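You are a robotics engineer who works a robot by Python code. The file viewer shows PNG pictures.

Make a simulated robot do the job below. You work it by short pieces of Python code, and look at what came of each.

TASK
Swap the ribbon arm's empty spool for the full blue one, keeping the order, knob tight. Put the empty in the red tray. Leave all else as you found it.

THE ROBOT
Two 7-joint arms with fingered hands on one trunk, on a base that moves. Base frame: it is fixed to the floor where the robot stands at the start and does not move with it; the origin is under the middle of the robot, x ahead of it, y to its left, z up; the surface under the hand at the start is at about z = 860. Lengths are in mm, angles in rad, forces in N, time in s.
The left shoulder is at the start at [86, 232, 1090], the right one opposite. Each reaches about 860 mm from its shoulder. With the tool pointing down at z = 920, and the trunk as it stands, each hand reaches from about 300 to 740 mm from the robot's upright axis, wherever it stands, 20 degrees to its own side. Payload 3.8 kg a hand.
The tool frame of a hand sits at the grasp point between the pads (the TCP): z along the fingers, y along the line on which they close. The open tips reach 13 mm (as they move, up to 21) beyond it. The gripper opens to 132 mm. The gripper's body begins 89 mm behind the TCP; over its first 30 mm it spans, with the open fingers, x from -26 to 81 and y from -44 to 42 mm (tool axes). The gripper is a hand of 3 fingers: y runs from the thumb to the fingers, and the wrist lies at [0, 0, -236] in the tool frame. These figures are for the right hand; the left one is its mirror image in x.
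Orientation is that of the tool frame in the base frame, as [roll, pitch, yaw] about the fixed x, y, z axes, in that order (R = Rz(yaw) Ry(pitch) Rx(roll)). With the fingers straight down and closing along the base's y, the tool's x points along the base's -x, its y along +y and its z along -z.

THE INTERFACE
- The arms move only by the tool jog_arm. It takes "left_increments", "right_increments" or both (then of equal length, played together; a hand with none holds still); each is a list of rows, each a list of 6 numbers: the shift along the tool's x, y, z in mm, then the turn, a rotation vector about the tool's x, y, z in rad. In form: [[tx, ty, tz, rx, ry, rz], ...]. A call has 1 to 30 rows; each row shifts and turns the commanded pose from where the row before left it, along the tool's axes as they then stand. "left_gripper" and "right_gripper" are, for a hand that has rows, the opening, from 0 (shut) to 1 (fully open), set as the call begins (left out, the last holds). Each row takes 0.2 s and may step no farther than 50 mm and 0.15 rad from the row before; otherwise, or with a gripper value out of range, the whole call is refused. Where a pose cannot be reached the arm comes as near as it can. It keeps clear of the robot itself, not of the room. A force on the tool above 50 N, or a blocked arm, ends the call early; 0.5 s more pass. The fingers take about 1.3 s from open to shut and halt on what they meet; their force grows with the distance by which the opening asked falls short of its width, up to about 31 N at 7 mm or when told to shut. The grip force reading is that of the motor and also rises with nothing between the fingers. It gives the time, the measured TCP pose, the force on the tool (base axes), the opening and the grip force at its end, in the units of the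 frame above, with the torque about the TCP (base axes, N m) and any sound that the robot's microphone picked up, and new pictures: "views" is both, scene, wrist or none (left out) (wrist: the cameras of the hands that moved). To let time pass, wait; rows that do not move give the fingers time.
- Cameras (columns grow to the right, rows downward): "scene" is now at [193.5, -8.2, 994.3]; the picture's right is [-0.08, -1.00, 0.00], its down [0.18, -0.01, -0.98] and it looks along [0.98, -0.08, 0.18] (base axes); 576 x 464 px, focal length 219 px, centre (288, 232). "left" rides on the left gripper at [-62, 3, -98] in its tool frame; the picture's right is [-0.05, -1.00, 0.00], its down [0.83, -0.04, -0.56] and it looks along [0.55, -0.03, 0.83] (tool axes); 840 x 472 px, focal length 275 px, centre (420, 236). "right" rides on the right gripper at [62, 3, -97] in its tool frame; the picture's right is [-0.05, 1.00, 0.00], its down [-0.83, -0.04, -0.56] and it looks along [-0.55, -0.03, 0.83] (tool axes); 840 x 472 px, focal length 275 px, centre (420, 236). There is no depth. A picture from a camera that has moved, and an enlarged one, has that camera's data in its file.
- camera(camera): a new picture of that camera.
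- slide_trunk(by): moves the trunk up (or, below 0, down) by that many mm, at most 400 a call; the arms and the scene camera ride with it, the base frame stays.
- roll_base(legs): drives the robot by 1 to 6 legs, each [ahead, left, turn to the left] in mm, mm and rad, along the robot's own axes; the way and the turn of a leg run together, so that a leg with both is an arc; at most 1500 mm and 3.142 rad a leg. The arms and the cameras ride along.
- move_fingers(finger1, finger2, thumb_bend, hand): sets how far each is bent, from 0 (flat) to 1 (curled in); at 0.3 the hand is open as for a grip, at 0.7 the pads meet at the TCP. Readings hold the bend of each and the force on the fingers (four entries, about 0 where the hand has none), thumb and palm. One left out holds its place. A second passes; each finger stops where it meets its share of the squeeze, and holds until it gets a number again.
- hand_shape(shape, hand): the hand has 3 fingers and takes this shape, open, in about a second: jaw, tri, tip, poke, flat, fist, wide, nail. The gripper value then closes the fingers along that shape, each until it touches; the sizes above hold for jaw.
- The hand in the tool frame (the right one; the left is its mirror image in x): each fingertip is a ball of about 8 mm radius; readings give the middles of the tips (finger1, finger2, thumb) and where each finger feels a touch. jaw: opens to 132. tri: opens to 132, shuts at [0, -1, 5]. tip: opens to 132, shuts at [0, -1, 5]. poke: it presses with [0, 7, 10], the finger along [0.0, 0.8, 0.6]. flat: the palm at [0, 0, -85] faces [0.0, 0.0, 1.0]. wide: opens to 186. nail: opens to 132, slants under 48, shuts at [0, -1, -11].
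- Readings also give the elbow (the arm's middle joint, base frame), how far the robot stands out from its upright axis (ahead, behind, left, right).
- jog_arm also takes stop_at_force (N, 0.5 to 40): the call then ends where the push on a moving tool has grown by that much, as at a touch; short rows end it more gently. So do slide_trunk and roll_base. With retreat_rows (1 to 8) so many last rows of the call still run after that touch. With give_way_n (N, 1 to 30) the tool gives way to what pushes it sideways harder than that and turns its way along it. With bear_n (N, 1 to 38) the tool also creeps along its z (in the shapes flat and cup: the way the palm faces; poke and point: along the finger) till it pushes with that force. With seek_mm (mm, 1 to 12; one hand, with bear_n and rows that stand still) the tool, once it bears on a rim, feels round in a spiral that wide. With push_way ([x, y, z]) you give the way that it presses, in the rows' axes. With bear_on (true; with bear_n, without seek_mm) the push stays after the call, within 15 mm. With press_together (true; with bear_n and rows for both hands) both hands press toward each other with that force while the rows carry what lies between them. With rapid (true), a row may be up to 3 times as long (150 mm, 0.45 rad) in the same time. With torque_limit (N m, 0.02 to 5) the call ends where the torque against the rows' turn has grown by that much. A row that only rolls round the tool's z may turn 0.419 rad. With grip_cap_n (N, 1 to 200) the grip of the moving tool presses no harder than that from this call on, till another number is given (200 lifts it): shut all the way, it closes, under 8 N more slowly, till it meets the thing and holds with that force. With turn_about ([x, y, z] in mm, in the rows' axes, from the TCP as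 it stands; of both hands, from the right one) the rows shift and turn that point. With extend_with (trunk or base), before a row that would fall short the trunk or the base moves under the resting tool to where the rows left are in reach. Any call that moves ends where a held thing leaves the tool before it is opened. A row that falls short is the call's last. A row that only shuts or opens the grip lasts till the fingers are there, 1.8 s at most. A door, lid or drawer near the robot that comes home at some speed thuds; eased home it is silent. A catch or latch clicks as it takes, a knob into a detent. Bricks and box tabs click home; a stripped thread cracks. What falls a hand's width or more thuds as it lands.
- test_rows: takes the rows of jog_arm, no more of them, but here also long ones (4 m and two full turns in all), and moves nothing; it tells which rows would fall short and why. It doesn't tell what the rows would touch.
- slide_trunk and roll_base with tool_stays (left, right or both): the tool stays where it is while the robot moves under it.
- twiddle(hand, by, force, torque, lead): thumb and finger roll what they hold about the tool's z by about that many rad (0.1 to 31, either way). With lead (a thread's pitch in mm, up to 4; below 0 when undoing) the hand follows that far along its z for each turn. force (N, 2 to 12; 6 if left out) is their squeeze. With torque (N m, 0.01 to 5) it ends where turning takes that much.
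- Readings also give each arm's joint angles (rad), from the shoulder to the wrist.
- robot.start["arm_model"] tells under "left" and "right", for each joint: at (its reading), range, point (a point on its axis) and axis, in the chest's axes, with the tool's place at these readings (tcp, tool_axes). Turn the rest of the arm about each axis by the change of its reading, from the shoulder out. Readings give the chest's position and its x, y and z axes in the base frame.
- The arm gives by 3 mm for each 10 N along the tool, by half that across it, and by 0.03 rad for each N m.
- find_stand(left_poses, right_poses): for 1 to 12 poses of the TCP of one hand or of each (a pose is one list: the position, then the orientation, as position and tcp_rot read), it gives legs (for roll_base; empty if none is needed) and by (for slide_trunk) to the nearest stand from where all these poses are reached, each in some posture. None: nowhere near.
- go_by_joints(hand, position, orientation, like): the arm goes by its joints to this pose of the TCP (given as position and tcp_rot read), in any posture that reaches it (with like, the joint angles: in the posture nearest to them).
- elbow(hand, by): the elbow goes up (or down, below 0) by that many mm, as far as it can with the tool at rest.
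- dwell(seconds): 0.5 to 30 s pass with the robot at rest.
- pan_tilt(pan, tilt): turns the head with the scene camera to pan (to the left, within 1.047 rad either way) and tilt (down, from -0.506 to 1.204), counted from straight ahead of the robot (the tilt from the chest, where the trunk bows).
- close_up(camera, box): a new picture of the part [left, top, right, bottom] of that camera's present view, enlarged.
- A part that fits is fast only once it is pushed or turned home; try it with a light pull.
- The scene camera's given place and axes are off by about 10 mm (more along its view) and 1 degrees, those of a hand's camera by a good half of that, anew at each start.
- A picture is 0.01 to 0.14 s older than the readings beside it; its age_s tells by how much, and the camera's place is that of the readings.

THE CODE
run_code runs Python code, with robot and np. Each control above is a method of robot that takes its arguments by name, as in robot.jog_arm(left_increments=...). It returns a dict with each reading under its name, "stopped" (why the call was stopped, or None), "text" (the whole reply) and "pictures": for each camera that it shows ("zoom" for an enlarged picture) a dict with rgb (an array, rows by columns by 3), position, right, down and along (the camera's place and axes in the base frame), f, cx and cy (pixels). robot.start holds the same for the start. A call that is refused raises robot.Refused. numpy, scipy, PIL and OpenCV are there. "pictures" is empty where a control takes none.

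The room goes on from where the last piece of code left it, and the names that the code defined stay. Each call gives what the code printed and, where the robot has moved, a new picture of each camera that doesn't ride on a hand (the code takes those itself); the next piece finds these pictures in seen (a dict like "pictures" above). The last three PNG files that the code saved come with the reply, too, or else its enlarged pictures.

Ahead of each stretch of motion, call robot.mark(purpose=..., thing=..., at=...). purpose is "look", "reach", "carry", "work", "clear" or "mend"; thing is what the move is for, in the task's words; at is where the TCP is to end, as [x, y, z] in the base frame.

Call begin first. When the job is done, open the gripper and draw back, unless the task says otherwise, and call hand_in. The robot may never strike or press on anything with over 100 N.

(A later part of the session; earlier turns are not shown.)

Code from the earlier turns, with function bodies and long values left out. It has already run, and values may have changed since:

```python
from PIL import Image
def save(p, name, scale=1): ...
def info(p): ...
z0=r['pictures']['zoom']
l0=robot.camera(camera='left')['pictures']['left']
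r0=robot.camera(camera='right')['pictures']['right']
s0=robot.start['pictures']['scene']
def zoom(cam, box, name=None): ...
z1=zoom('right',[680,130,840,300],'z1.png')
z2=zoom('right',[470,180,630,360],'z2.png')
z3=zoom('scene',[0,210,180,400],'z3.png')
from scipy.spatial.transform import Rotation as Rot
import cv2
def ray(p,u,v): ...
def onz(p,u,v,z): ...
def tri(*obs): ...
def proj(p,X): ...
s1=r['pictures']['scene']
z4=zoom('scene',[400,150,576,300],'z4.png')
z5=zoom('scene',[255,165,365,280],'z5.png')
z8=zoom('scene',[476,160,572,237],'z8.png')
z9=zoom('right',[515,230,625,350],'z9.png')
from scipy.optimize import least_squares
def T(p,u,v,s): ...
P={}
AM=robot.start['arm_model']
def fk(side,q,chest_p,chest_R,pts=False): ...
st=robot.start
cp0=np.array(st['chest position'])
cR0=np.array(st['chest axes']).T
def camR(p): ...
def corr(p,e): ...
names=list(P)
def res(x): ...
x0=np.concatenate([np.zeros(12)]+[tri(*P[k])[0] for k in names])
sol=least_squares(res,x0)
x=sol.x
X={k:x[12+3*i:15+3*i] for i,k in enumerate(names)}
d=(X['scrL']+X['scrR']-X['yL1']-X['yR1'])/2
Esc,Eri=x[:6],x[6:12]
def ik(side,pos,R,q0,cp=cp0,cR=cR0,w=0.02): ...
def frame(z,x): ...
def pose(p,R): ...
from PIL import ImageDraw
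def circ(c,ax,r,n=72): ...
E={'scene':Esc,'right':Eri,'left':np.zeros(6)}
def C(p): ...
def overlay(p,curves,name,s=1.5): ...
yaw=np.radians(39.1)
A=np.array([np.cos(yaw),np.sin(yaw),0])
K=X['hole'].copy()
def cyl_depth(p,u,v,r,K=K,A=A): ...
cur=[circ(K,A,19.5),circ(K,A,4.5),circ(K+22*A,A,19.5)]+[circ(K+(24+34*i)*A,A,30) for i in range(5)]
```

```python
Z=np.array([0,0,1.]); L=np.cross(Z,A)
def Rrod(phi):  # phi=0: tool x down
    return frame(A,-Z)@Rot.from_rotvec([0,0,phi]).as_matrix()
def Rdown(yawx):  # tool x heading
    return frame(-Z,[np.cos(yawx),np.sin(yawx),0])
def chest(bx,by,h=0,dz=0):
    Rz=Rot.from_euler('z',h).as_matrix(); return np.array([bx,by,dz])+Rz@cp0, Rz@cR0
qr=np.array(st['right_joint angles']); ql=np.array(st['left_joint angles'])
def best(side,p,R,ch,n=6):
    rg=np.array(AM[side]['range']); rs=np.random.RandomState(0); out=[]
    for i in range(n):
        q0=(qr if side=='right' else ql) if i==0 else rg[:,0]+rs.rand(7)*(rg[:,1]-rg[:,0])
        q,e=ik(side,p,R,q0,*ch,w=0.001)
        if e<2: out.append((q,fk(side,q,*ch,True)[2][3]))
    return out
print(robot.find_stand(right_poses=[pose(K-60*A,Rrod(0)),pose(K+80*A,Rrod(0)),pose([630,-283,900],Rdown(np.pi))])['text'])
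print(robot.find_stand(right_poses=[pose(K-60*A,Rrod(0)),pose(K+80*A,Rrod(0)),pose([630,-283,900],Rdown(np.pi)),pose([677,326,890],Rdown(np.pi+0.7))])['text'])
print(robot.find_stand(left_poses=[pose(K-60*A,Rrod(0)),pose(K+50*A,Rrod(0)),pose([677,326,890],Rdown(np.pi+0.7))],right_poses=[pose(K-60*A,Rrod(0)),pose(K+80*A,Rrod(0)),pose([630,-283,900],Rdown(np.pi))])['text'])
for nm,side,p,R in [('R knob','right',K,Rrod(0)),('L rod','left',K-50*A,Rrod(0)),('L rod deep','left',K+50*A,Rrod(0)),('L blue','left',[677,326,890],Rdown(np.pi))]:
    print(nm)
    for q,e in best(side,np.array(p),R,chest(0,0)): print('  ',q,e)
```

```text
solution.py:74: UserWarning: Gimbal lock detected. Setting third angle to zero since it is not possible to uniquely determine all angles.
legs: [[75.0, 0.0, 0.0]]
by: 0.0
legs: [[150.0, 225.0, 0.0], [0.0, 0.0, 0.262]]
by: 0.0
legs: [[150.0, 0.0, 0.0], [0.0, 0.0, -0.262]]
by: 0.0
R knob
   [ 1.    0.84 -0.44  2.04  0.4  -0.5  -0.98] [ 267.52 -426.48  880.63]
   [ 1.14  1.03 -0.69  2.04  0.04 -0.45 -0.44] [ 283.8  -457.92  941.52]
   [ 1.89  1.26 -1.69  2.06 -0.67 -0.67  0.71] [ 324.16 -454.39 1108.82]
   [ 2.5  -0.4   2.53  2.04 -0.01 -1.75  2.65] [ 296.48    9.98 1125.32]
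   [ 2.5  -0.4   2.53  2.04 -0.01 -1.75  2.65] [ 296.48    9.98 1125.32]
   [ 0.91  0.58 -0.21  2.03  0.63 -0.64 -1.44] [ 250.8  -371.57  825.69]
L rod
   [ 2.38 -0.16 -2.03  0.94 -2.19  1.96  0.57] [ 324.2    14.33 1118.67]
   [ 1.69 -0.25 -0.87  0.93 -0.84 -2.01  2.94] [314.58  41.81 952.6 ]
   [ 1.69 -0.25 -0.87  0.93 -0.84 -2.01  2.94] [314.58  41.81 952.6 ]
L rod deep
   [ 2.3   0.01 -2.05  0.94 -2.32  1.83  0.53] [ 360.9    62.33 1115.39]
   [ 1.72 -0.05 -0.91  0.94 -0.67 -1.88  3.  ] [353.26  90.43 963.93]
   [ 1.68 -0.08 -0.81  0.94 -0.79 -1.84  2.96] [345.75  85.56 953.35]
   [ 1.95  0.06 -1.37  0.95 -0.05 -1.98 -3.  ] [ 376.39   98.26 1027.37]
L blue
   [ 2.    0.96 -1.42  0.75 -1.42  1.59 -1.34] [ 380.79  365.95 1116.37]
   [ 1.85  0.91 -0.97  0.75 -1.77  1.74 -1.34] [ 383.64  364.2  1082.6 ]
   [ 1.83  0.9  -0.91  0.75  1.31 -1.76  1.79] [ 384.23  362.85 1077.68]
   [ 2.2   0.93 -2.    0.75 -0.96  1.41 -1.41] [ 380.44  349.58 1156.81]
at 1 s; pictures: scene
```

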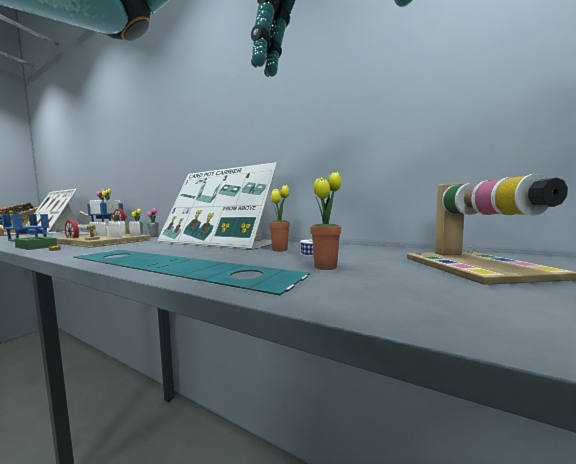

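```python
import warnings; warnings.filterwarnings('ignore')
def Tc(p,u,v,s): return (C(p),u/s,v/s)
print('far pot bottom',onz(*Tc(z5,250,514,1.5),859),onz(*Tc(z3,126,521,1.5),859))
print('far pot soil',tri(Tc(z5,247,341,1.5),Tc(z3,150,356,1.5)))
print('near pot bottom',onz(*Tc(z5,527,620,1.5),859),onz(*Tc(z3,358,595,1.5),859))
print('near pot soil',tri(Tc(z5,528,366,1.5),Tc(z3,381,381,1.5),Tc(z1,858,216,1.3)))
print('near tulips',tri(Tc(z5,509,148,1.5),Tc(z3,384,220,1.5)),tri(Tc(z5,581,100,1.5),Tc(z3,457,187,1.5)),tri(Tc(z5,494,130,1.5),Tc(z3,385,200,1.5)))
print('far tulips',tri(Tc(z5,225,193,1.5),Tc(z3,152,228,1.5)),tri(Tc(z5,279,162,1.5),Tc(z3,225,200,1.5)))
print('far pot in right cam', onz(*Tc(z1,888,362,1.3),859), onz(*Tc(z1,1027,440,1.3),930))
print('sign corner',tri(Tc(s1,553,324,2),Tc(z3,232,48,1.5)))
print('table edge',[onz(*Tc(r0,u,v,1.5),859) for u,v in [(371,173),(800,78),(1220,2)]],[onz(*Tc(l0,u,v,1.5),859) for u,v in [(0,253),(1240,168)]])
print('tray',[onz(*Tc(r0,u,v,1.5),892) for u,v in [(503,290),(636,268),(654,388),(540,402)]])
z10=zoom('right',[760,150,840,290],'z10.png'); z10['cam']='right'
z11=zoom('right',[320,165,450,280],'z11.png'); z11['cam']='right'
```

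```text
far pot bottom [674.18 424.42 859.  ] [670.84 420.43 859.  ]
far pot soil (array([662.79, 415.77, 939.21]), [0.1, 0.1])
near pot bottom [566.41 236.22 859.  ] [567.66 236.49 859.  ]
near pot soil (array([565.82, 236.13, 938.9 ]), [0.3, 0.9, 0.6])
near tulips (array([ 555.98,  237.45, 1004.15]), [0.1, 0.1]) (array([ 575.64,  222.94, 1018.67]), [0.4, 0.4]) (array([ 578.18,  253.47, 1012.83]), [0.3, 0.3])
far tulips (array([ 660.85,  424.58, 1004.  ]), [0.7, 0.7]) (array([ 685.28,  412.66, 1018.73]), [0.3, 0.3])
far pot in right cam [689.05 411.87 859.  ] [682.29 389.88 930.  ]
sign corner (array([ 793.71,  520.67, 1130.12]), [1.3, 1.3])
table edge [array([ 453.77, -465.38,  859.  ]), array([399.93, -80.04, 859.  ]), array([367.49, 232.15, 859.  ])] [array([298.21, 772.15, 859.  ]), array([ 433.86, -360.93,  859.  ])]
tray [array([ 562.67, -357.27,  892.  ]), array([ 546.16, -223.02,  892.  ]), array([ 695.73, -208.31,  892.  ]), array([ 710.26, -345.53,  892.  ])]
at 1 s; pictures: z10.png, z11.png
```

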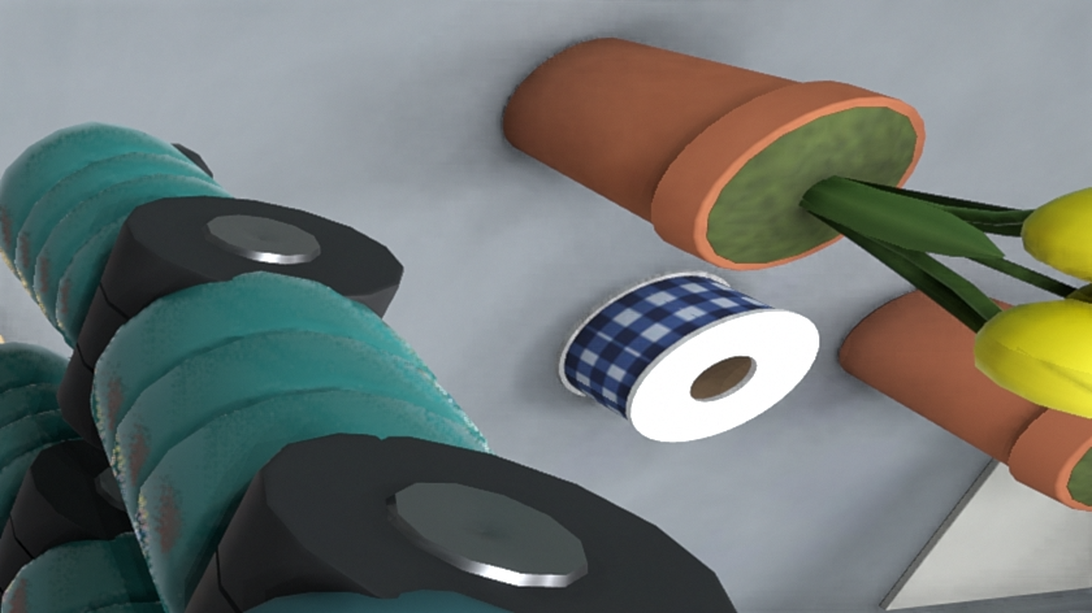

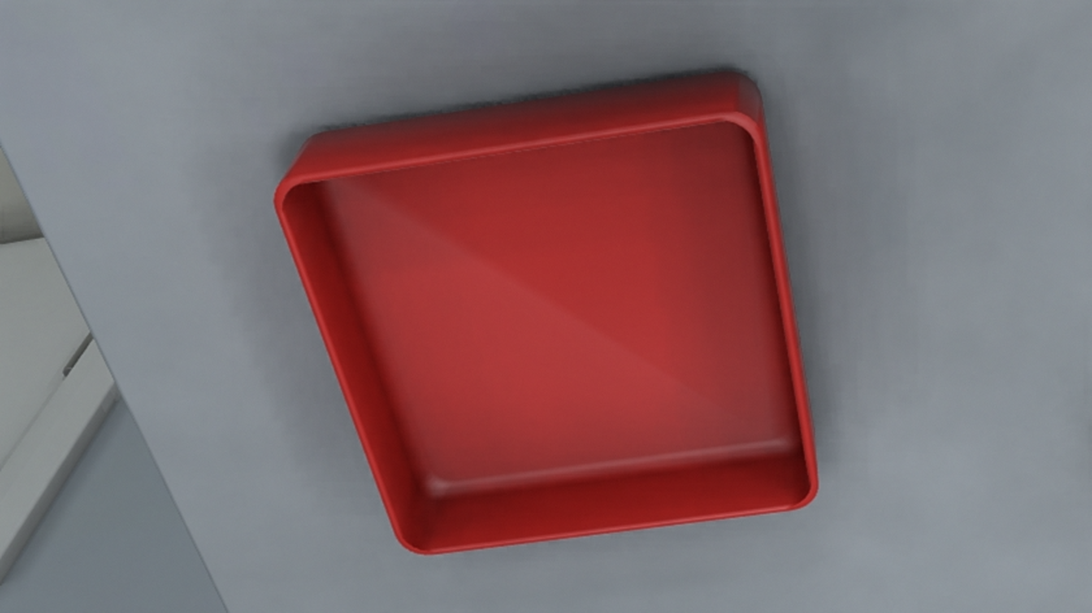

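```python
rgR=np.array(AM['right']['range'])
def marg(q): return np.minimum(q-rgR[:,0],rgR[:,1]-q)
def ikm(pos,R,ch,q0,elz=1080):
    def f(q):
        p,RR,pp=fk('right',q,*ch,True)
        return np.concatenate([(p-pos),Rot.from_matrix(RR@R.T).as_rotvec()*300,2*np.maximum(0,0.5-marg(q)),[0.002*(pp[3][2]-elz)]])
    s=least_squares(f,np.clip(q0,rgR[:,0]+1e-3,rgR[:,1]-1e-3),bounds=(rgR[:,0],rgR[:,1]))
    return s.x,np.linalg.norm(s.fun[:6]),fk('right',s.x,*ch,True)[2][3]
hd=np.radians(219)
tg=[('pre',K-70*A,Rrod(0)),('deep',K+85*A,Rrod(0)),('tray',[625,-283,890],Rdown(hd)),('blue',[677,326,889],Rdown(np.radians(-95))),('blue hi',[677,326,1050],Rdown(np.radians(-95))),
    ('pk 520,-20',[520,-20,885],Rdown(hd)),('pk 540,90',[540,90,885],Rdown(hd)),('pk 490,-160',[490,-160,885],Rdown(hd)),('pk 610,-140',[610,-140,885],Rdown(hd))]
for b in [(100,150,0.25),(130,200,0.15),(80,200,0.35),(150,225,0.262),(60,280,0.2)]:
    ch=chest(*b); print(b,'shoulder',fk('right',qr,*ch,True)[2][1])
    for nm,p,R in tg:
        q0=np.array([1.9,1.26,-1.69,2.06,2.4,0.67,-2.4]) if nm in('pre','deep') else qr
        if nm in('pre','deep'): q0=np.array([1.5,1.2,-1.2,2.06,0.,-0.5,0.])
        q,e,el=ikm(np.array(p,float),R,ch,q0); print('  %-12s'%nm,q,'err %.1f'%e,'marg %.2f'%marg(q).min(),el)
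```

```text
(100, 150, 0.25) shoulder [ 238.63  -54.46 1093.77]
  pre          [-0.74  1.1   0.78  2.43 -2.38 -0.23  2.07] err 0.0 marg 0.09 [ 130.85 -386.53 1054.14]
  deep         [-0.66  1.88  0.64  2.23 -1.09 -0.65  1.1 ] err 0.0 marg 0.28 [ 353.02 -352.69 1147.35]
  tray         [ 2.44  2.06 -2.07  1.73  1.75 -1.47 -1.9 ] err 0.0 marg 0.50 [ 336.43 -357.95 1150.36]
  blue         [ 2.19  0.45 -1.51  0.94  1.81 -1.52 -1.86] err 0.0 marg 0.49 [ 541.14   59.65 1133.29]
  blue hi      [ 2.57  0.34 -1.95  0.57  2.37 -1.68 -2.12] err 0.0 marg 0.32 [ 485.95  102.39 1231.86]
  pk 520,-20   [ 1.49  1.63 -0.84  2.38  1.75 -1.56 -0.85] err 0.0 marg 0.13 [ 442.32 -308.8  1119.59]
  pk 540,90    [ 1.93  1.28 -1.26  2.2   1.72 -1.53 -0.63] err 0.0 marg 0.31 [ 524.43 -208.53 1129.84]
  pk 490,-160  [ 2.28  2.24 -1.81  2.43  1.73 -1.48 -1.36] err 0.0 marg 0.08 [ 279.73 -371.49 1143.91]
  pk 610,-140  [ 0.91  1.8  -0.38  1.99  1.77 -1.52 -1.42] err 0.0 marg 0.49 [ 389.01 -341.35 1130.26]
(130, 200, 0.15) shoulder [ 247.52  -17.28 1093.77]
  pre          [-0.86  1.2   0.83  2.34 -2.46 -0.42  2.19] err 0.0 marg 0.18 [ 124.77 -342.92 1091.53]
  deep         [-0.66  1.85  0.64  2.21 -1.31 -0.58  1.28] err 0.0 marg 0.30 [ 324.41 -328.98 1144.06]
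  tray         [ 2.42  2.   -2.07  1.67  1.78 -1.45 -2.02] err 0.0 marg 0.50 [ 330.31 -323.92 1157.16]
  blue         [ 2.17  0.5  -1.45  1.17  1.77 -1.52 -1.77] err 0.0 marg 0.49 [ 563.88   49.26 1134.28]
  blue hi      [ 2.56  0.48 -1.71  0.92  2.19 -1.65 -1.97] err 0.0 marg 0.36 [ 517.23   76.29 1246.51]
  pk 520,-20   [ 1.36  1.67 -0.7   2.41  1.76 -1.57 -0.95] err 0.0 marg 0.10 [ 412.06 -298.88 1117.07]
  pk 540,90    [ 1.9   1.31 -1.23  2.29  1.73 -1.53 -0.68] err 0.0 marg 0.23 [ 510.81 -207.54 1128.71]
  pk 490,-160  [ 2.21  2.25 -1.77  2.4   1.74 -1.46 -1.52] err 0.0 marg 0.11 [ 249.75 -336.06 1148.45]
  pk 610,-140  [ 0.93  1.8  -0.4   1.98  1.77 -1.52 -1.52] err 0.0 marg 0.49 [ 369.37 -317.41 1130.28]
(80, 200, 0.35) shoulder [ 238.35   10.4  1093.77]
  pre          [ 0.69  2.42 -1.61  2.3  -1.75 -1.41  1.69] err 0.0 marg 0.14 [ 317.59 -231.93 1275.44]
  deep         [-0.66  1.52  0.7   2.16 -1.5  -0.38  1.39] err 0.0 marg 0.36 [ 289.83 -323.5  1099.07]
  tray         [ 2.05  2.17 -1.79  1.56  1.83 -1.43 -2.12] err 0.0 marg 0.40 [ 328.03 -293.11 1160.54]
  blue         [ 2.11  0.78 -1.47  1.24  1.76 -1.52 -1.79] err 0.0 marg 0.49 [ 559.51   51.09 1134.37]
  blue hi      [ 2.54  0.73 -1.82  0.99  2.19 -1.63 -1.99] err 0.0 marg 0.38 [ 513.12   78.27 1251.11]
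  pk 520,-20   [ 2.48  2.03 -2.01  2.39  1.72 -1.44 -1.1 ] err 0.0 marg 0.12 [ 372.4  -277.92 1155.04]
  pk 540,90    [ 1.66  1.58 -1.03  2.28  1.74 -1.54 -0.77] err 0.0 marg 0.23 [ 483.18 -203.59 1124.95]
  pk 490,-160  [ 1.97  2.47 -1.64  2.32  1.78 -1.4  -1.65] err 0.0 marg 0.10 [ 231.35 -302.99 1167.25]
  pk 610,-140  [ 2.43  2.11 -2.03  1.94  1.72 -1.48 -1.63] err 0.0 marg 0.46 [ 351.53 -288.62 1145.1 ]
(150, 225, 0.262) shoulder [ 291.07   22.22 1093.77]
  pre          [ 0.6   2.44 -1.64  2.35 -1.88 -1.53  1.64] err 0.0 marg 0.13 [ 355.82 -218.71 1281.14]
  deep         [-0.67  1.4   0.71  2.29  1.48  0.31 -1.68] err 0.0 marg 0.22 [ 279.4  -319.49 1083.05]
  tray         [ 1.96  2.24 -1.71  1.72  1.84 -1.41 -2.13] err 0.0 marg 0.32 [ 328.85 -289.83 1167.71]
  blue         [ 2.11  0.78 -1.41  1.52  1.74 -1.52 -1.6 ] err 0.0 marg 0.49 [ 614.51   33.66 1134.95]
  blue hi      [ 2.53  0.79 -1.63  1.31  2.11 -1.63 -1.76] err 0.0 marg 0.38 [ 570.78   48.17 1254.84]
  pk 520,-20   [ 0.61  2.57 -0.39  2.51  2.18 -0.77 -1.41] err 1.0 marg 0.00 [ 357.79 -168.18 1323.35]
  pk 540,90    [ 1.64  1.55 -0.96  2.47  1.76 -1.56 -0.65] err 0.0 marg 0.04 [ 521.21 -208.46 1120.17]
  pk 490,-160  [ 1.85  2.57 -1.57  2.44  1.81 -1.33 -1.73] err 2.2 marg 0.00 [ 225.95 -278.2  1185.3 ]
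  pk 610,-140  [ 2.23  2.18 -1.83  2.12  1.74 -1.45 -1.62] err 0.0 marg 0.39 [ 353.07 -290.2  1151.13]
(60, 280, 0.2) shoulder [ 188.24   68.87 1093.77]
  pre          [-0.89  1.33  0.86  1.95 -2.55 -0.66  2.41] err 0.0 marg 0.26 [ 117.86 -267.46 1109.27]
  deep         [-0.2   1.61  0.35  1.88  0.96  0.37 -1.02] err 0.0 marg 0.63 [ 246.15 -260.2  1080.  ]
  tray         [ 1.22  1.8  -0.9   1.1   1.84 -1.52 -2.37] err 0.0 marg 0.49 [ 332.52 -220.75 1133.21]
  blue         [ 2.12  0.73 -1.48  1.16  1.78 -1.52 -1.97] err 0.0 marg 0.49 [ 511.84   76.78 1134.15]
  blue hi      [ 2.54  0.67 -1.87  0.9   2.23 -1.64 -2.18] err 0.0 marg 0.37 [ 468.66  114.64 1249.11]
  pk 520,-20   [ 0.53  1.81  0.02  2.11  1.78 -1.52 -1.37] err 0.0 marg 0.40 [ 308.89 -231.68 1130.33]
  pk 540,90    [ 1.72  1.57 -1.12  2.13  1.73 -1.53 -1.06] err 0.0 marg 0.38 [ 402.13 -175.3  1128.86]
  pk 490,-160  [ 2.04  2.24 -1.71  2.04  1.78 -1.41 -1.86] err 0.0 marg 0.32 [ 206.56 -246.4  1162.08]
  pk 610,-140  [ 0.92  1.8  -0.47  1.6   1.78 -1.52 -1.86] err 0.0 marg 0.49 [ 323.51 -225.51 1130.15]
at 1 s; pictures: none, as the robot has not moved
```

```python
from scipy.spatial.transform import Slerp
from scipy.interpolate import PchipInterpolator
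def Rof(r,side='right'): return Rot.from_euler('xyz',r[side+'_tcp_rot']).as_matrix()
def Pof(r,side='right'): return np.array(r[side+'_position'],float)
def path(wps,step=38,rstep=0.125,ease=True,nmin=2):
    """smooth poses through waypoints [(p,R),...]; first one is the present pose"""
    Ps=np.array([w[0] for w in wps],float); Rs=Rot.from_matrix([w[1] for w in wps])
    d=[max(np.linalg.norm(Ps[i+1]-Ps[i])/step,(Rs[i].inv()*Rs[i+1]).magnitude()/rstep,1e-3) for i in range(len(Ps)-1)]
    s=np.concatenate([[0],np.cumsum(d)])
    fp=PchipInterpolator(s,Ps,axis=0); fr=Slerp(s,Rs)
    ss=np.linspace(0,s[-1],600); pp=fp(ss); rr=fr(ss)
    c=np.concatenate([[0],np.cumsum(np.maximum(np.maximum(np.linalg.norm(np.diff(pp,axis=0),axis=1)/step,(rr[:-1].inv()*rr[1:]).magnitude()/rstep),1e-9))])
    n=max(nmin,int(np.ceil(c[-1]+(1.2 if ease else 0))))
    w=np.ones(n)
    if ease and n>=3: w[0]=0.45; w[-1]=0.35
    t=np.cumsum(w)/w.sum()*c[-1]; si=np.clip(np.interp(t,c,ss),0,s[-1])
    return [(fp(a),fr(a).as_matrix()) for a in si]
def rows_of(p0,R0,poses):
    out=[]
    for p,R in poses:
        out.append([float(v) for v in np.concatenate([R0.T@(p-p0),Rot.from_matrix(R0.T@R).as_rotvec()])]); p0,R0=p,R
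    return out
def simq(q,poses,ch):
    mm=9
    for p,R in poses:
        q0=q.copy()
        def f(q):
            pp,RR,pts=fk('right',q,*ch,True)
            return np.concatenate([(pp-p),Rot.from_matrix(RR@R.T).as_rotvec()*300,1.5*np.maximum(0,0.5-marg(q)),2*(q-q0),[0.003*(pts[3][2]-1100)]])
        s=least_squares(f,np.clip(q0,rgR[:,0]+1e-3,rgR[:,1]-1e-3),bounds=(rgR[:,0],rgR[:,1])); q=s.x
        mm=min(mm,marg(q).min())
    return q,mm,np.linalg.norm(s.fun[:6])
for b in [(50,280,0.1),(70,290,0.0),(40,260,0.2)]:
  for phi in (0,-1.57,-3.1):
    ch=chest(*b); q=qr.copy(); p,R=fk('right',q,*ch); print(b,phi)
    for nm,pp,RR in [('pre',K-70*A,Rrod(phi)),('deep',K+85*A,Rrod(phi)),('pre',K-50*A,Rrod(phi)),('tray',[625,-283,890],Rdown(hd-phi)),('park',[530,20,885],Rdown(hd-phi))]:
        ps=path([(p,R),(np.array(pp,float),RR)],step=60,rstep=0.2); q,mm,e=simq(q,ps,ch); p,R=ps[-1]
        print('   %-6s'%nm,q,'%.2f %.1f'%(marg(q).min(),e),fk('right',q,*ch,True)[2][3])
```

```text
(50, 280, 0.1) 0
   pre    [ 2.83  2.57 -2.44  1.91  2.76 -0.6  -3.  ] 0.00 28.4 [ 104.97 -253.34 1020.24]
   deep   [ 2.9   2.22 -2.57  2.03  2.86 -0.16 -2.94] 0.00 75.9 [ 183.94 -264.83 1094.03]
   pre    [ 2.91  2.57 -2.5   1.91  2.73 -0.55 -3.  ] 0.00 21.2 [ 115.62 -252.28 1011.07]
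   tray   [ 2.21  1.59 -2.12  0.96  2.1  -1.38 -2.45] 0.45 0.0 [ 340.82 -199.7  1168.45]
   park   [ 2.42  1.59 -1.99  2.04  1.83 -1.28 -1.32] 0.47 0.0 [ 334.41 -192.88 1197.99]
(50, 280, 0.1) -1.57
   pre    [ 2.72  2.54 -2.48  1.92 -0.    0.59 -1.84] 0.03 0.0 [  95.35 -255.51 1037.29]
   deep   [ 2.25  1.8  -2.34  1.85  1.35  0.67 -2.84] 0.16 0.0 [ 280.26 -235.44 1159.96]
   pre    [ 2.    2.18 -2.15  1.96  0.9   0.75 -2.55] 0.38 0.0 [ 158.61 -260.9  1153.69]
   tray   [ 1.63  1.6  -1.2   0.97 -1.39  1.57 -0.81] 0.43 0.0 [ 333.37 -216.56 1120.28]
   park   [ 1.71  1.59 -1.13  2.04 -1.41  1.53  0.3 ] 0.47 0.0 [ 339.7  -210.74 1129.37]
(50, 280, 0.1) -3.1
   pre    [ 2.83  2.57 -2.47  1.89  2.86 -0.61  0.04] 0.00 17.8 [ 103.82 -253.12 1020.08]
   deep   [ 2.9   2.22 -2.57  2.03  2.86 -0.16  0.24] 0.00 75.9 [ 183.96 -264.83 1094.03]
   pre    [ 2.89  2.57 -2.53  1.9   2.86 -0.56  0.02] 0.00 9.1 [ 112.81 -252.21 1011.97]
   tray   [ 2.2   1.59 -2.1   0.96  2.09 -1.38  0.74] 0.46 0.0 [ 340.66 -200.13 1167.53]
   park   [ 2.41  1.59 -1.98  2.04  1.83 -1.29  1.86] 0.47 0.0 [ 334.49 -193.16 1197.22]
(70, 290, 0.0) 0
   pre    [ 2.97  2.57 -2.55  1.93  2.72 -0.6  -3.  ] 0.00 17.1 [  90.89 -245.94 1004.54]
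   deep   [ 2.89  2.09 -2.57  2.09  2.86 -0.11 -2.87] 0.00 95.9 [ 175.56 -263.31 1125.47]
   pre    [ 2.97  2.57 -2.57  1.97  2.71 -0.54 -3.  ] 0.00 21.1 [  90.89 -245.82 1004.15]
   tray   [ 2.23  1.47 -2.15  0.94  2.14 -1.36 -2.47] 0.42 0.0 [ 342.77 -194.93 1171.7 ]
   park   [ 2.44  1.48 -2.01  2.03  1.86 -1.25 -1.34] 0.48 0.0 [ 332.56 -187.08 1208.45]
(70, 290, 0.0) -1.57
   pre    [ 2.66  2.32 -2.57  1.92  0.37  0.63 -2.15] 0.00 0.1 [ 107.75 -262.65 1084.91]
   deep   [ 2.18  1.69 -2.25  1.84  1.35  0.68 -2.84] 0.16 0.0 [ 280.08 -234.15 1160.3 ]
   pre    [ 2.01  2.08 -2.14  1.95  0.9   0.75 -2.55] 0.43 0.0 [ 158.35 -260.87 1153.32]
   tray   [ 1.87  1.51 -1.51  0.95 -1.3   1.52 -0.83] 0.49 0.0 [ 334.69 -211.1  1133.49]
   park   [ 1.98  1.51 -1.43  2.04 -1.38  1.45  0.28] 0.48 0.0 [ 336.13 -205.85 1151.7 ]
(70, 290, 0.0) -3.1
   pre    [ 2.93  2.57 -2.57  1.92  2.84 -0.61  0.03] 0.00 8.0 [  85.65 -245.73 1007.12]
   deep   [ 2.89  2.09 -2.57  2.09  2.86 -0.11  0.32] 0.00 95.9 [ 175.57 -263.31 1125.48]
   pre    [ 2.92  2.52 -2.57  1.96  2.86 -0.54  0.04] 0.00 19.9 [  92.51 -250.63 1019.89]
   tray   [ 2.22  1.47 -2.14  0.94  2.14 -1.37  0.72] 0.43 0.0 [ 342.62 -195.31 1170.93]
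   park   [ 2.44  1.48 -2.    2.03  1.86 -1.25  1.84] 0.48 0.0 [ 332.62 -187.24 1208.04]
(40, 260, 0.2) 0
   pre    [ 2.63  2.57 -2.29  1.94  2.83 -0.56 -3.  ] 0.00 48.3 [ 122.94 -268.27 1047.45]
   deep   [ 2.9   2.35 -2.57  2.01  2.85 -0.19 -3.  ] 0.00 51.4 [ 201.59 -270.84 1062.  ]
   pre    [ 2.7   2.57 -2.35  1.96  2.8  -0.51 -3.  ] 0.00 38.9 [ 130.54 -267.59 1037.77]
   tray   [ 2.13  1.76 -1.95  1.08  1.98 -1.41 -2.37] 0.60 0.0 [ 334.41 -221.63 1161.84]
   park   [ 2.28  1.71 -1.83  2.1   1.79 -1.35 -1.26] 0.42 0.0 [ 345.92 -208.36 1179.78]
(40, 260, 0.2) -1.57
   pre    [ 2.22  2.45 -2.29  2.    0.6   0.67 -2.35] 0.11 0.0 [ 121.62 -270.38 1117.02]
   deep   [ 2.25  1.94 -2.34  1.9   1.35  0.62 -2.89] 0.11 0.0 [ 280.19 -249.72 1152.59]
   pre    [ 1.94  2.3  -2.14  2.01  0.92  0.75 -2.59] 0.26 0.0 [ 162.   -267.7  1157.68]
   tray   [ 1.19  1.71 -0.74  1.07 -1.42  1.6  -0.74] 0.41 0.0 [ 329.99 -234.92 1113.67]
   park   [ 1.32  1.62 -0.7   2.08 -1.43  1.61  0.36] 0.40 0.0 [ 353.68 -221.17 1104.85]
(40, 260, 0.2) -3.1
   pre    [ 2.67  2.57 -2.33  1.92  2.86 -0.58  0.09] 0.00 43.9 [ 126.67 -267.9  1042.05]
   deep   [ 2.9   2.36 -2.57  2.    2.86 -0.19  0.16] 0.00 51.2 [ 200.4  -270.84 1060.78]
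   pre    [ 2.72  2.57 -2.38  1.94  2.86 -0.52  0.08] 0.00 33.1 [ 132.45 -267.24 1034.82]
   tray   [ 2.06  1.76 -1.87  1.08  1.96 -1.42  0.82] 0.58 0.0 [ 333.88 -222.89 1158.73]
   park   [ 2.2   1.71 -1.74  2.1   1.79 -1.37  1.93] 0.42 0.0 [ 346.33 -209.81 1175.01]
at 1 s; pictures: none, as the robot has not moved
```

```python
def show(r,keys=('position','tcp_rot','ft_force','moment','opening','grasp_force','finger forces','joint angles','elbow')):
    print('t',r['clock'],'stopped',r['stopped'])
    print('  '+' | '.join('%s %s'%(k,r.get('right_'+k)) for k in keys))
    for l in r['text'].split('\n'):
        if not l.startswith(('left_','right_','clock','trunk travel','robot x','stands out','chest ','head pan')): print('  >',l)
def getpic(r,cam):
    p=r['pictures'][cam]; p['cam']=cam; return p
def zoom(cam, box, name=None):
    p = robot.close_up(camera=cam, box=[int(b) for b in box])['pictures']['zoom']; p['cam']=cam
    if name: save(p,name, 1.5 if p['rgb'].shape[1]<700 else 1.3)
    return p
def cam(c,name=None):
    p=getpic(robot.camera(camera=c),c)
    if name: save(p,name,2 if c=='scene' else 1.5)
    return p
robot.mark(purpose='reach', thing='the knob of the ribbon arm', at=[515,61,1174])
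r=robot.roll_base(legs=[[60,285,0]]); show(r); print(r['robot x, y, heading'],r['chest position'])
s2=getpic(r,'scene')
r=robot.pan_tilt(pan=-0.55,tilt=0.0); s3=getpic(r,'scene'); print(info({k:v for k,v in s3.items() if k!='cam'}))
last=r
r1=cam('right','r1.png')
uv=proj(C(s3),K+60*A); print(uv)
z12=zoom('scene',[uv[0]-70,uv[1]-35,uv[0]+70,uv[1]+78],'z12.png')
```

```text
t 4.8 stopped None
  position [514.1, 51.0, 1173.5] | tcp_rot [3.141, 0.001, -3.14] | ft_force [0.3, 0.7, 0.1] | moment [-0.03, -0.02, -0.01] | opening 131.8 | grasp_force 0.0 | finger forces [0.0, 0.1, 0.0, 0.0, 0.1, 0.0] | joint angles [2.628, 1.288, -1.422, 1.534, 2.147, -2.011, -0.634] | elbow [340.5, -147.2, 1268.5]
[60.9, 272.9, -0.005] [100.1, 275.4, 1073.6]
{'position': [243.8, 220.1, 976.3], 'right': [-0.5201, -0.8541, 0.0], 'down': [0.0005, -0.0003, -1.0], 'along': [0.8541, -0.5201, 0.0006], 'f': 219.0, 'cx': 288.0, 'cy': 232.0, 'age_s': 0.097, 'rgb': (464, 576, 3)}
[279.99 229.45]
at 7 s; pictures: scene, r1.png, z12.png
```

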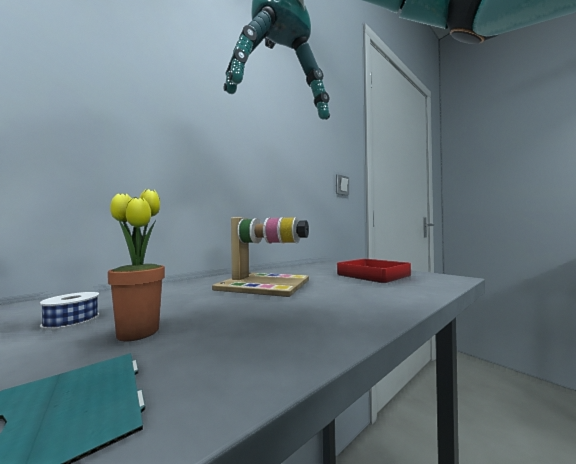

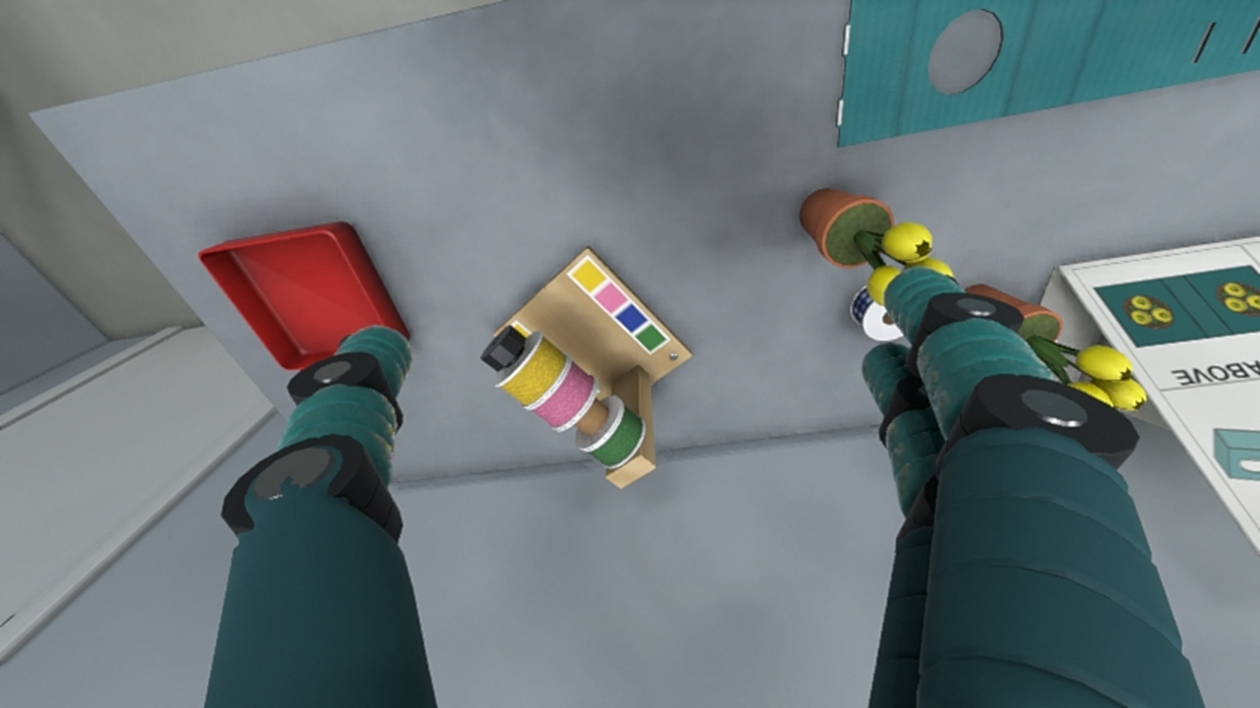

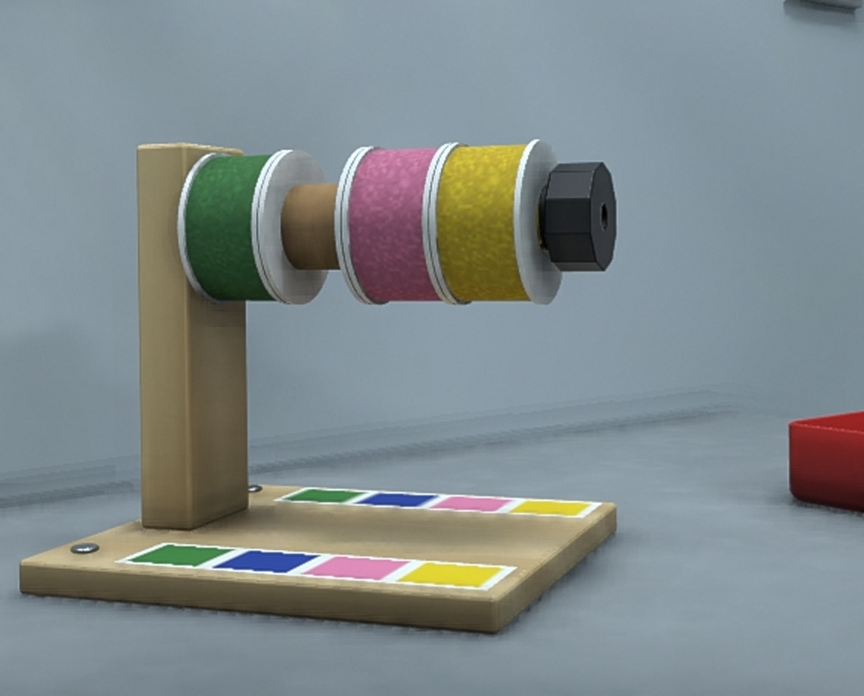

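```python
z13=zoom('right',[300,155,480,335],'z13.png')
uv=proj(C(s3),K+10*A)
z14=zoom('scene',[uv[0]-48,uv[1]-38,uv[0]+48,uv[1]+39],'z14.png')
z15=zoom('scene',[25,255,175,350],'z15.png')
print(Pof(last),last['robot x, y, heading'], r1['position'])
print(robot.dwell.__doc__ if hasattr(robot.dwell,'__doc__') else '')
```

```text
[ 514.2   50.8 1173.4] [60.9, 273.0, -0.005] [ 451.5   54.7 1271. ]
None
at 7 s; pictures: z13.png, z14.png, z15.png
```

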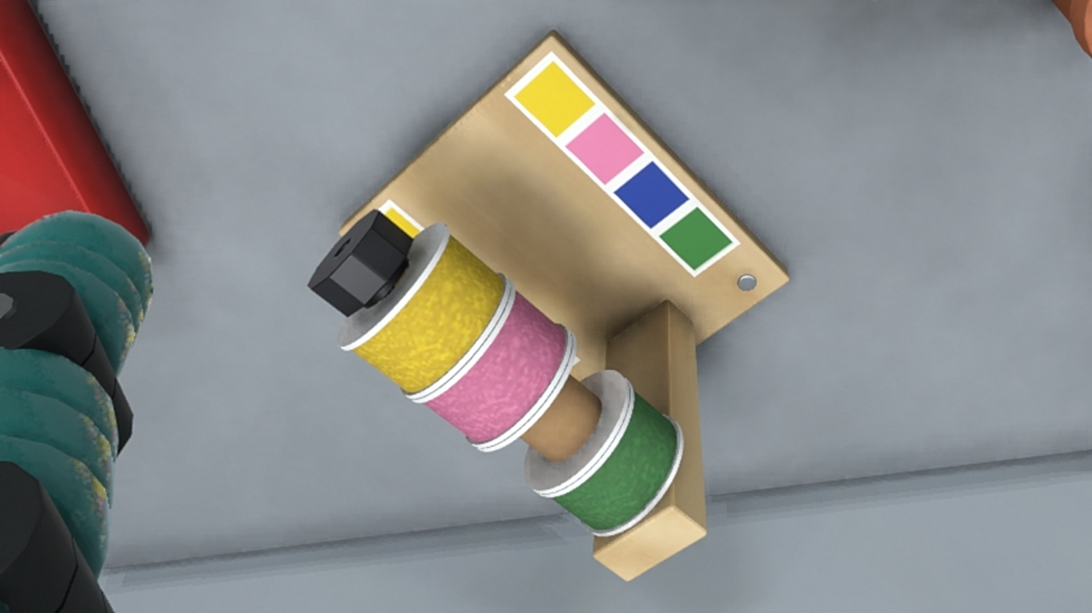

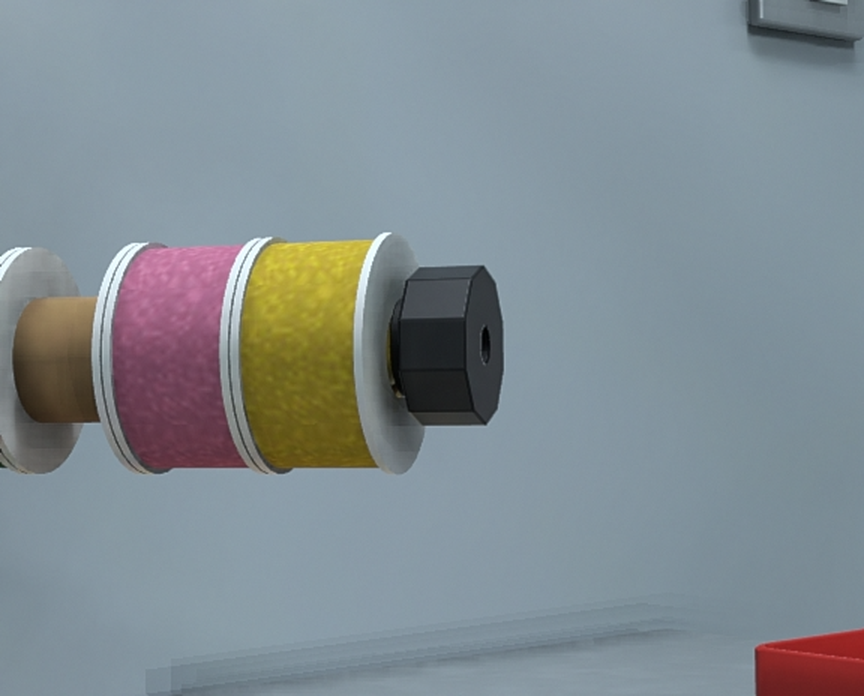

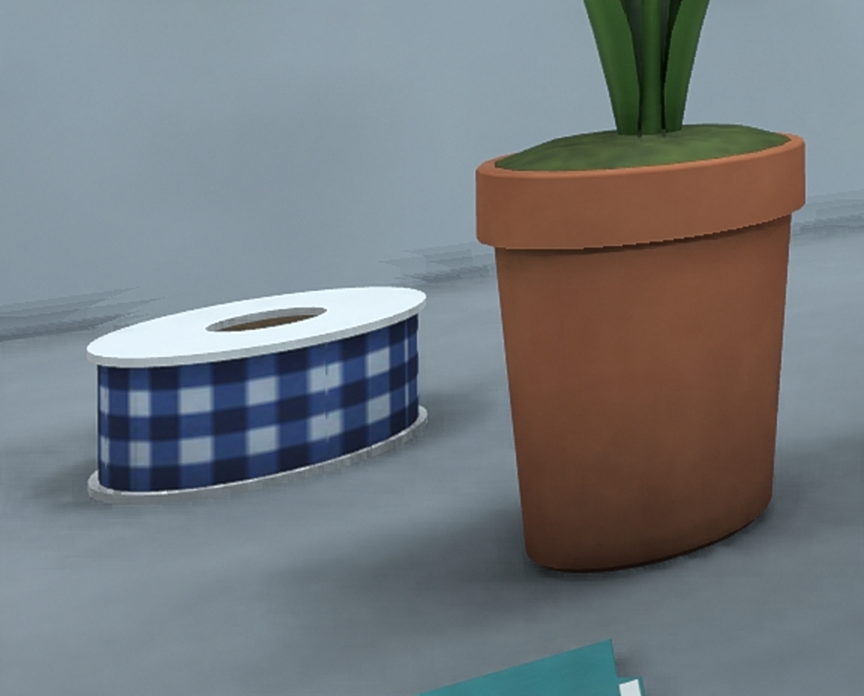

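```python
from scipy import ndimage as ndi
def blob(p,u,v,thr=45):
    im=cv2.GaussianBlur(p['rgb'].astype(np.float32),(0,0),0.6); u=int(round(u)); v=int(round(v))
    c=np.median(im[v-1:v+2,u-1:u+2].reshape(-1,3),0)
    d=np.linalg.norm(im-c,axis=2); lab,n=ndi.label(d<thr); m=lab==lab[v,u]
    m=ndi.binary_fill_holes(m); yy,xx=np.nonzero(m)
    return (p,xx.mean()+0.5,yy.mean()+0.5),int(m.sum())
seeds={'LY':[(z0,272,384,1),(z4,436,566,1.5),(z2,597,106,1.3),(z12,452,574,1.5),(z13,554,99,1.3)],
 'LP':[(z0,230,368,1),(z4,340,540,1.5),(z2,627,149,1.3),(z12,357,568,1.5),(z13,604,149,1.3)],
 'LB':[(z0,193,355,1),(z4,263,517,1.5),(z12,267,561,1.5),(z13,651,195,1.3)],
 'LG':[(z0,159,344,1),(z4,202,499,1.5),(z12,181,555,1.5),(z13,697,239,1.3)],
 'RY':[(z0,436,336,1),(z4,750,552,1.5),(z2,397,231,1.3),(z9,222,92,1.3),(z12,552,508,1.5)],
 'RP':[(z0,392,326,1),(z4,622,528,1.5),(z2,431,267,1.3),(z9,272,148,1.3),(z12,471,504,1.5)],
 'RB':[(z0,352,316,1),(z4,525,508,1.5),(z2,463,304,1.3),(z9,318,201,1.3),(z12,397,500,1.5)],
 'RG':[(z0,315,307,1),(z4,447,492,1.5),(z12,325,496,1.5)]}
P2={}
for k,v in seeds.items():
    P2[k]=[]
    for p,u,w,s in v:
        o,n=blob(p,u/s,w/s); ok=np.hypot(o[1]-u/s,o[2]-w/s)<3
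        if ok: P2[k].append(o)
        else: print('bad',k,u,w,o[1]*s,o[2]*s,n)
P2['hole']=P['hole']+[T(z12,604,216,1.5),T(z14,485,345,1.5),T(z13,341,248,1.3)]
P2['scrL']=P['scrL']+[T(z12,84,548,1.5),T(z13,746,282,1.3)]
P2['scrR']=P['scrR']
P2['spool']=[T(z5,441,461,1.5),T(z1,787,384,1.3),T(z10,723,378,1.3),T(z15,266,320,1.5)]
P2['card']=P['card']+[T(z15,611,640,1.5),T(r1,838,147,1.5)]
def BA(PP,verbose=True):
    names=list(PP)
    def res(x):
        EE={'scene':x[:6],'right':x[6:12]}; out=[x[:2]/6,x[2:3]/10,x[3:6]/0.012,x[6:9]/4,x[9:12]/0.007]
        XX={}; cache={}
        for i,k in enumerate(names):
            XX[k]=x[12+3*i:15+3*i]
            for p,u,v in PP[k]:
                if id(p) not in cache: cache[id(p)]=corr(p,EE[p['cam']])
                out.append((proj(cache[id(p)],XX[k])-[u,v])/p['f']/(0.0015 if p['f']>500 else 0.003))
        zs=np.array([XX[k][2] for k in ('LY','LP','LB','LG','RY','RP','RB','RG')]); out.append((zs-zs.mean())/0.2)
        return np.concatenate(out)
    x0=np.concatenate([E['scene'],E['right']]+[tri(*[(C(p),u,v) for p,u,v in PP[k]])[0] for k in names])
    sol=least_squares(res,x0,loss='soft_l1'); x=sol.x
    XX={k:x[12+3*i:15+3*i] for i,k in enumerate(names)}
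    E['scene']=x[:6]; E['right']=x[6:12]
    if verbose:
        print(x[:3],np.degrees(x[3:6]),x[6:9],np.degrees(x[9:12]),sol.cost)
        for k in XX: print(k,XX[k],tri(*[(C(p),u,v) for p,u,v in PP[k]])[1])
        d=XX['LG']+XX['RG']-XX['LY']-XX['RY']; d2=sum(XX['L'+c]-XX['R'+c] for c in 'YPBG')
        print('yaw',np.degrees(np.arctan2(d[1],d[0])),np.degrees(np.arctan2(d2[1],d2[0]))-90,'pitch',np.linalg.norm(d)/6,'width',np.linalg.norm(d2)/4)
    return XX
X=BA(P2)
mid=sum(X[a+c] for a in 'LR' for c in 'YPBG')/8; print('hole rel. to label mid',(X['hole']-mid)@np.array([A,L,Z]).T)
```

```text
bad LY 436 566 430.6035660091047 564.9776176024279 659
bad RY 750 552 737.8982820976491 551.9660940325497 553
[ 6.16 -0.63  5.72] [0.39 0.05 0.86] [-3.25  0.19  2.7 ] [ 0.46  0.04 -0.47] 8.111019610504751
LY [615.82   1.18 872.79] [0.2, 0.2, 0.1, 0.1]
LP [641.1   21.88 872.8 ] [0.2, 0.2, 0.2, 0.0, 0.3]
LB [666.29  42.53 872.8 ] [0.1, 0.2, 0.1, 0.2]
LG [691.53  63.34 872.81] [0.1, 0.2, 0.0, 0.3]
RY [686.05 -84.09 872.81] [0.2, 0.2, 0.1, 0.1]
RP [711.37 -63.31 872.8 ] [0.1, 0.2, 0.1, 0.1, 0.1]
RB [736.52 -42.67 872.82] [0.2, 0.2, 0.2, 0.2, 0.2]
RG [762.29 -21.98 872.8 ] [0.2, 0.1, 0.1]
hole [622.02 -65.09 985.81] [0.2, 0.4, 0.2, 0.2, 0.2, 0.1, 0.2, 0.5]
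scrL [717.2   88.97 874.1 ] [0.4, 0.3, 0.2, 0.3]
scrR [791.65  -1.05 873.81] [0.6, 0.5, 0.6, 0.1]
spool [664.25 311.6  892.47] [0.8, 0.4, 0.1, 0.5]
card [507.48 232.08 863.26] [0.1, 0.1, 0.2, 0.2, 0.1]
yaw 39.277509732382 39.541626365935514 pitch 32.71508876194038 width 110.53555378102186
hole rel. to label mid [-86.38  -0.29 113.  ]
at 7 s; pictures: none, as the robot has not moved
```

```python
K=X['hole'].copy(); yaw=np.radians(39.4); A=np.array([np.cos(yaw),np.sin(yaw),0]); L=np.cross(Z,A)
def chof(r): return np.array(r['chest position']),np.array(r['chest axes']).T
ch=chof(last); print(ch)
q=np.array(last['right_joint angles'])
for elz in (1060,1110,1160,1210):
  for d in (-80,0,85):
    qq,e,el=ikm(K+d*A,Rrod(0),ch,np.array([1.5,2.0,-1.7,2.0,0.8,0.7,-0.8]),elz); print(elz,d,qq,e.round(1),el)
qt,e,el=ikm(K-80*A,Rrod(np.pi),ch,np.array([1.5,2.0,-1.7,2.0,0.8,0.7,2.3]),1140); print(qt,e,el)
for t in np.linspace(0,1,11):
    p,R,pp=fk('right',q+(qt-q)*t,*ch,True); print(round(t,1),p,R[:,2],pp[3],pp[5])
```

```text
(array([ 100.2,  275.1, 1073.6]), array([[ 0.89, -0.  ,  0.45],
       [ 0.  ,  1.  ,  0.  ],
       [-0.45,  0.  ,  0.89]]))
1060 -80 [ 1.86  2.12 -2.02  1.96  0.88  0.81 -0.96] 0.0 [ 134.59 -272.91 1160.14]
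1060 0 [ 0.09  1.59  0.13  1.89  0.55  0.41 -0.66] 0.0 [ 159.21 -289.04 1060.  ]
1060 85 [ 0.85  1.6  -0.6   1.83  0.85  0.31 -0.93] 0.0 [ 237.62 -272.66 1060.  ]
1110 -80 [ 1.7   2.11 -1.89  1.97  0.93  0.83 -0.99] 0.0 [ 140.08 -271.1  1167.61]
1110 0 [ 0.03  1.77  0.05  1.89  0.95  0.54 -0.97] 0.0 [ 175.9 -283.1 1110. ]
1110 85 [ 1.37  1.71 -1.27  1.85  1.2   0.47 -1.19] 0.0 [ 253.38 -264.56 1110.  ]
1160 -80 [ 1.46  2.1  -1.68  1.97  1.    0.87 -1.03] 0.0 [ 147.58 -268.19 1177.07]
1160 0 [ 1.99  1.93 -2.07  1.94  1.09  0.68 -1.12] 0.0 [ 197.01 -271.09 1151.92]
1160 85 [ 2.04  1.69 -2.07  1.84  1.35  0.63 -1.28] 0.0 [ 271.17 -250.2  1149.6 ]
1210 -80 [ 1.18  2.1  -1.44  1.97  1.07  0.92 -1.06] 0.0 [ 156.44 -264.09 1187.25]
1210 0 [ 1.99  1.93 -2.07  1.94  1.09  0.68 -1.12] 0.0 [ 197.01 -271.09 1151.92]
1210 85 [ 2.05  1.69 -2.07  1.84  1.35  0.63 -1.28] 0.0 [ 271.24 -250.13 1149.75]
[ 1.57  2.1  -1.77  1.97  0.97  0.86  2.13] 0.0006390995478135403 [ 144.27 -269.54 1173.  ]
0.0 [ 513.99   51.43 1173.24] [-0.  0. -1.] [ 339.   -145.58 1268.23] [ 514.25   51.35 1409.56]
0.1 [ 578.08   44.38 1127.35] [ 0.16  0.12 -0.98] [ 335.87 -169.29 1242.79] [ 540.92   14.96 1358.87]
0.2 [ 636.5    24.01 1088.16] [ 0.33  0.2  -0.92] [ 327.13 -191.45 1219.22] [ 557.81  -22.04 1306.18]
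0.3 [ 683.74   -6.12 1055.89] [ 0.5   0.22 -0.83] [ 313.29 -211.62 1198.39] [ 564.71  -59.07 1253.05]
0.4 [ 715.94  -40.61 1030.59] [ 0.65  0.23 -0.72] [ 295.02 -229.42 1181.06] [ 561.74  -95.5  1201.04]
0.5 [ 731.07  -73.68 1011.82] [ 0.77  0.24 -0.59] [ 273.14 -244.48 1167.85] [ 549.29 -130.66 1151.65]
0.6 [ 728.64 -100.47  998.63] [ 0.85  0.27 -0.46] [ 248.59 -256.49 1159.2 ] [ 528.05 -163.91 1106.27]
0.7 [ 709.11 -117.94  989.84] [ 0.89  0.32 -0.32] [ 222.37 -265.17 1155.41] [ 498.99 -194.62 1066.11]
0.8 [ 673.51 -125.27  984.6 ] [ 0.89  0.41 -0.2 ] [ 195.54 -270.32 1156.54] [ 463.3  -222.18 1032.2 ]
0.9 [ 623.23 -123.66  982.9 ] [ 0.85  0.52 -0.09] [ 169.16 -271.8  1162.5 ] [ 422.34 -246.09 1005.3 ]
1.0 [ 560.2  -115.87  985.81] [ 0.77  0.63 -0.  ] [ 144.27 -269.54 1173.  ] [ 377.62 -265.9   985.9 ]
at 7 s; pictures: none, as the robot has not moved
```

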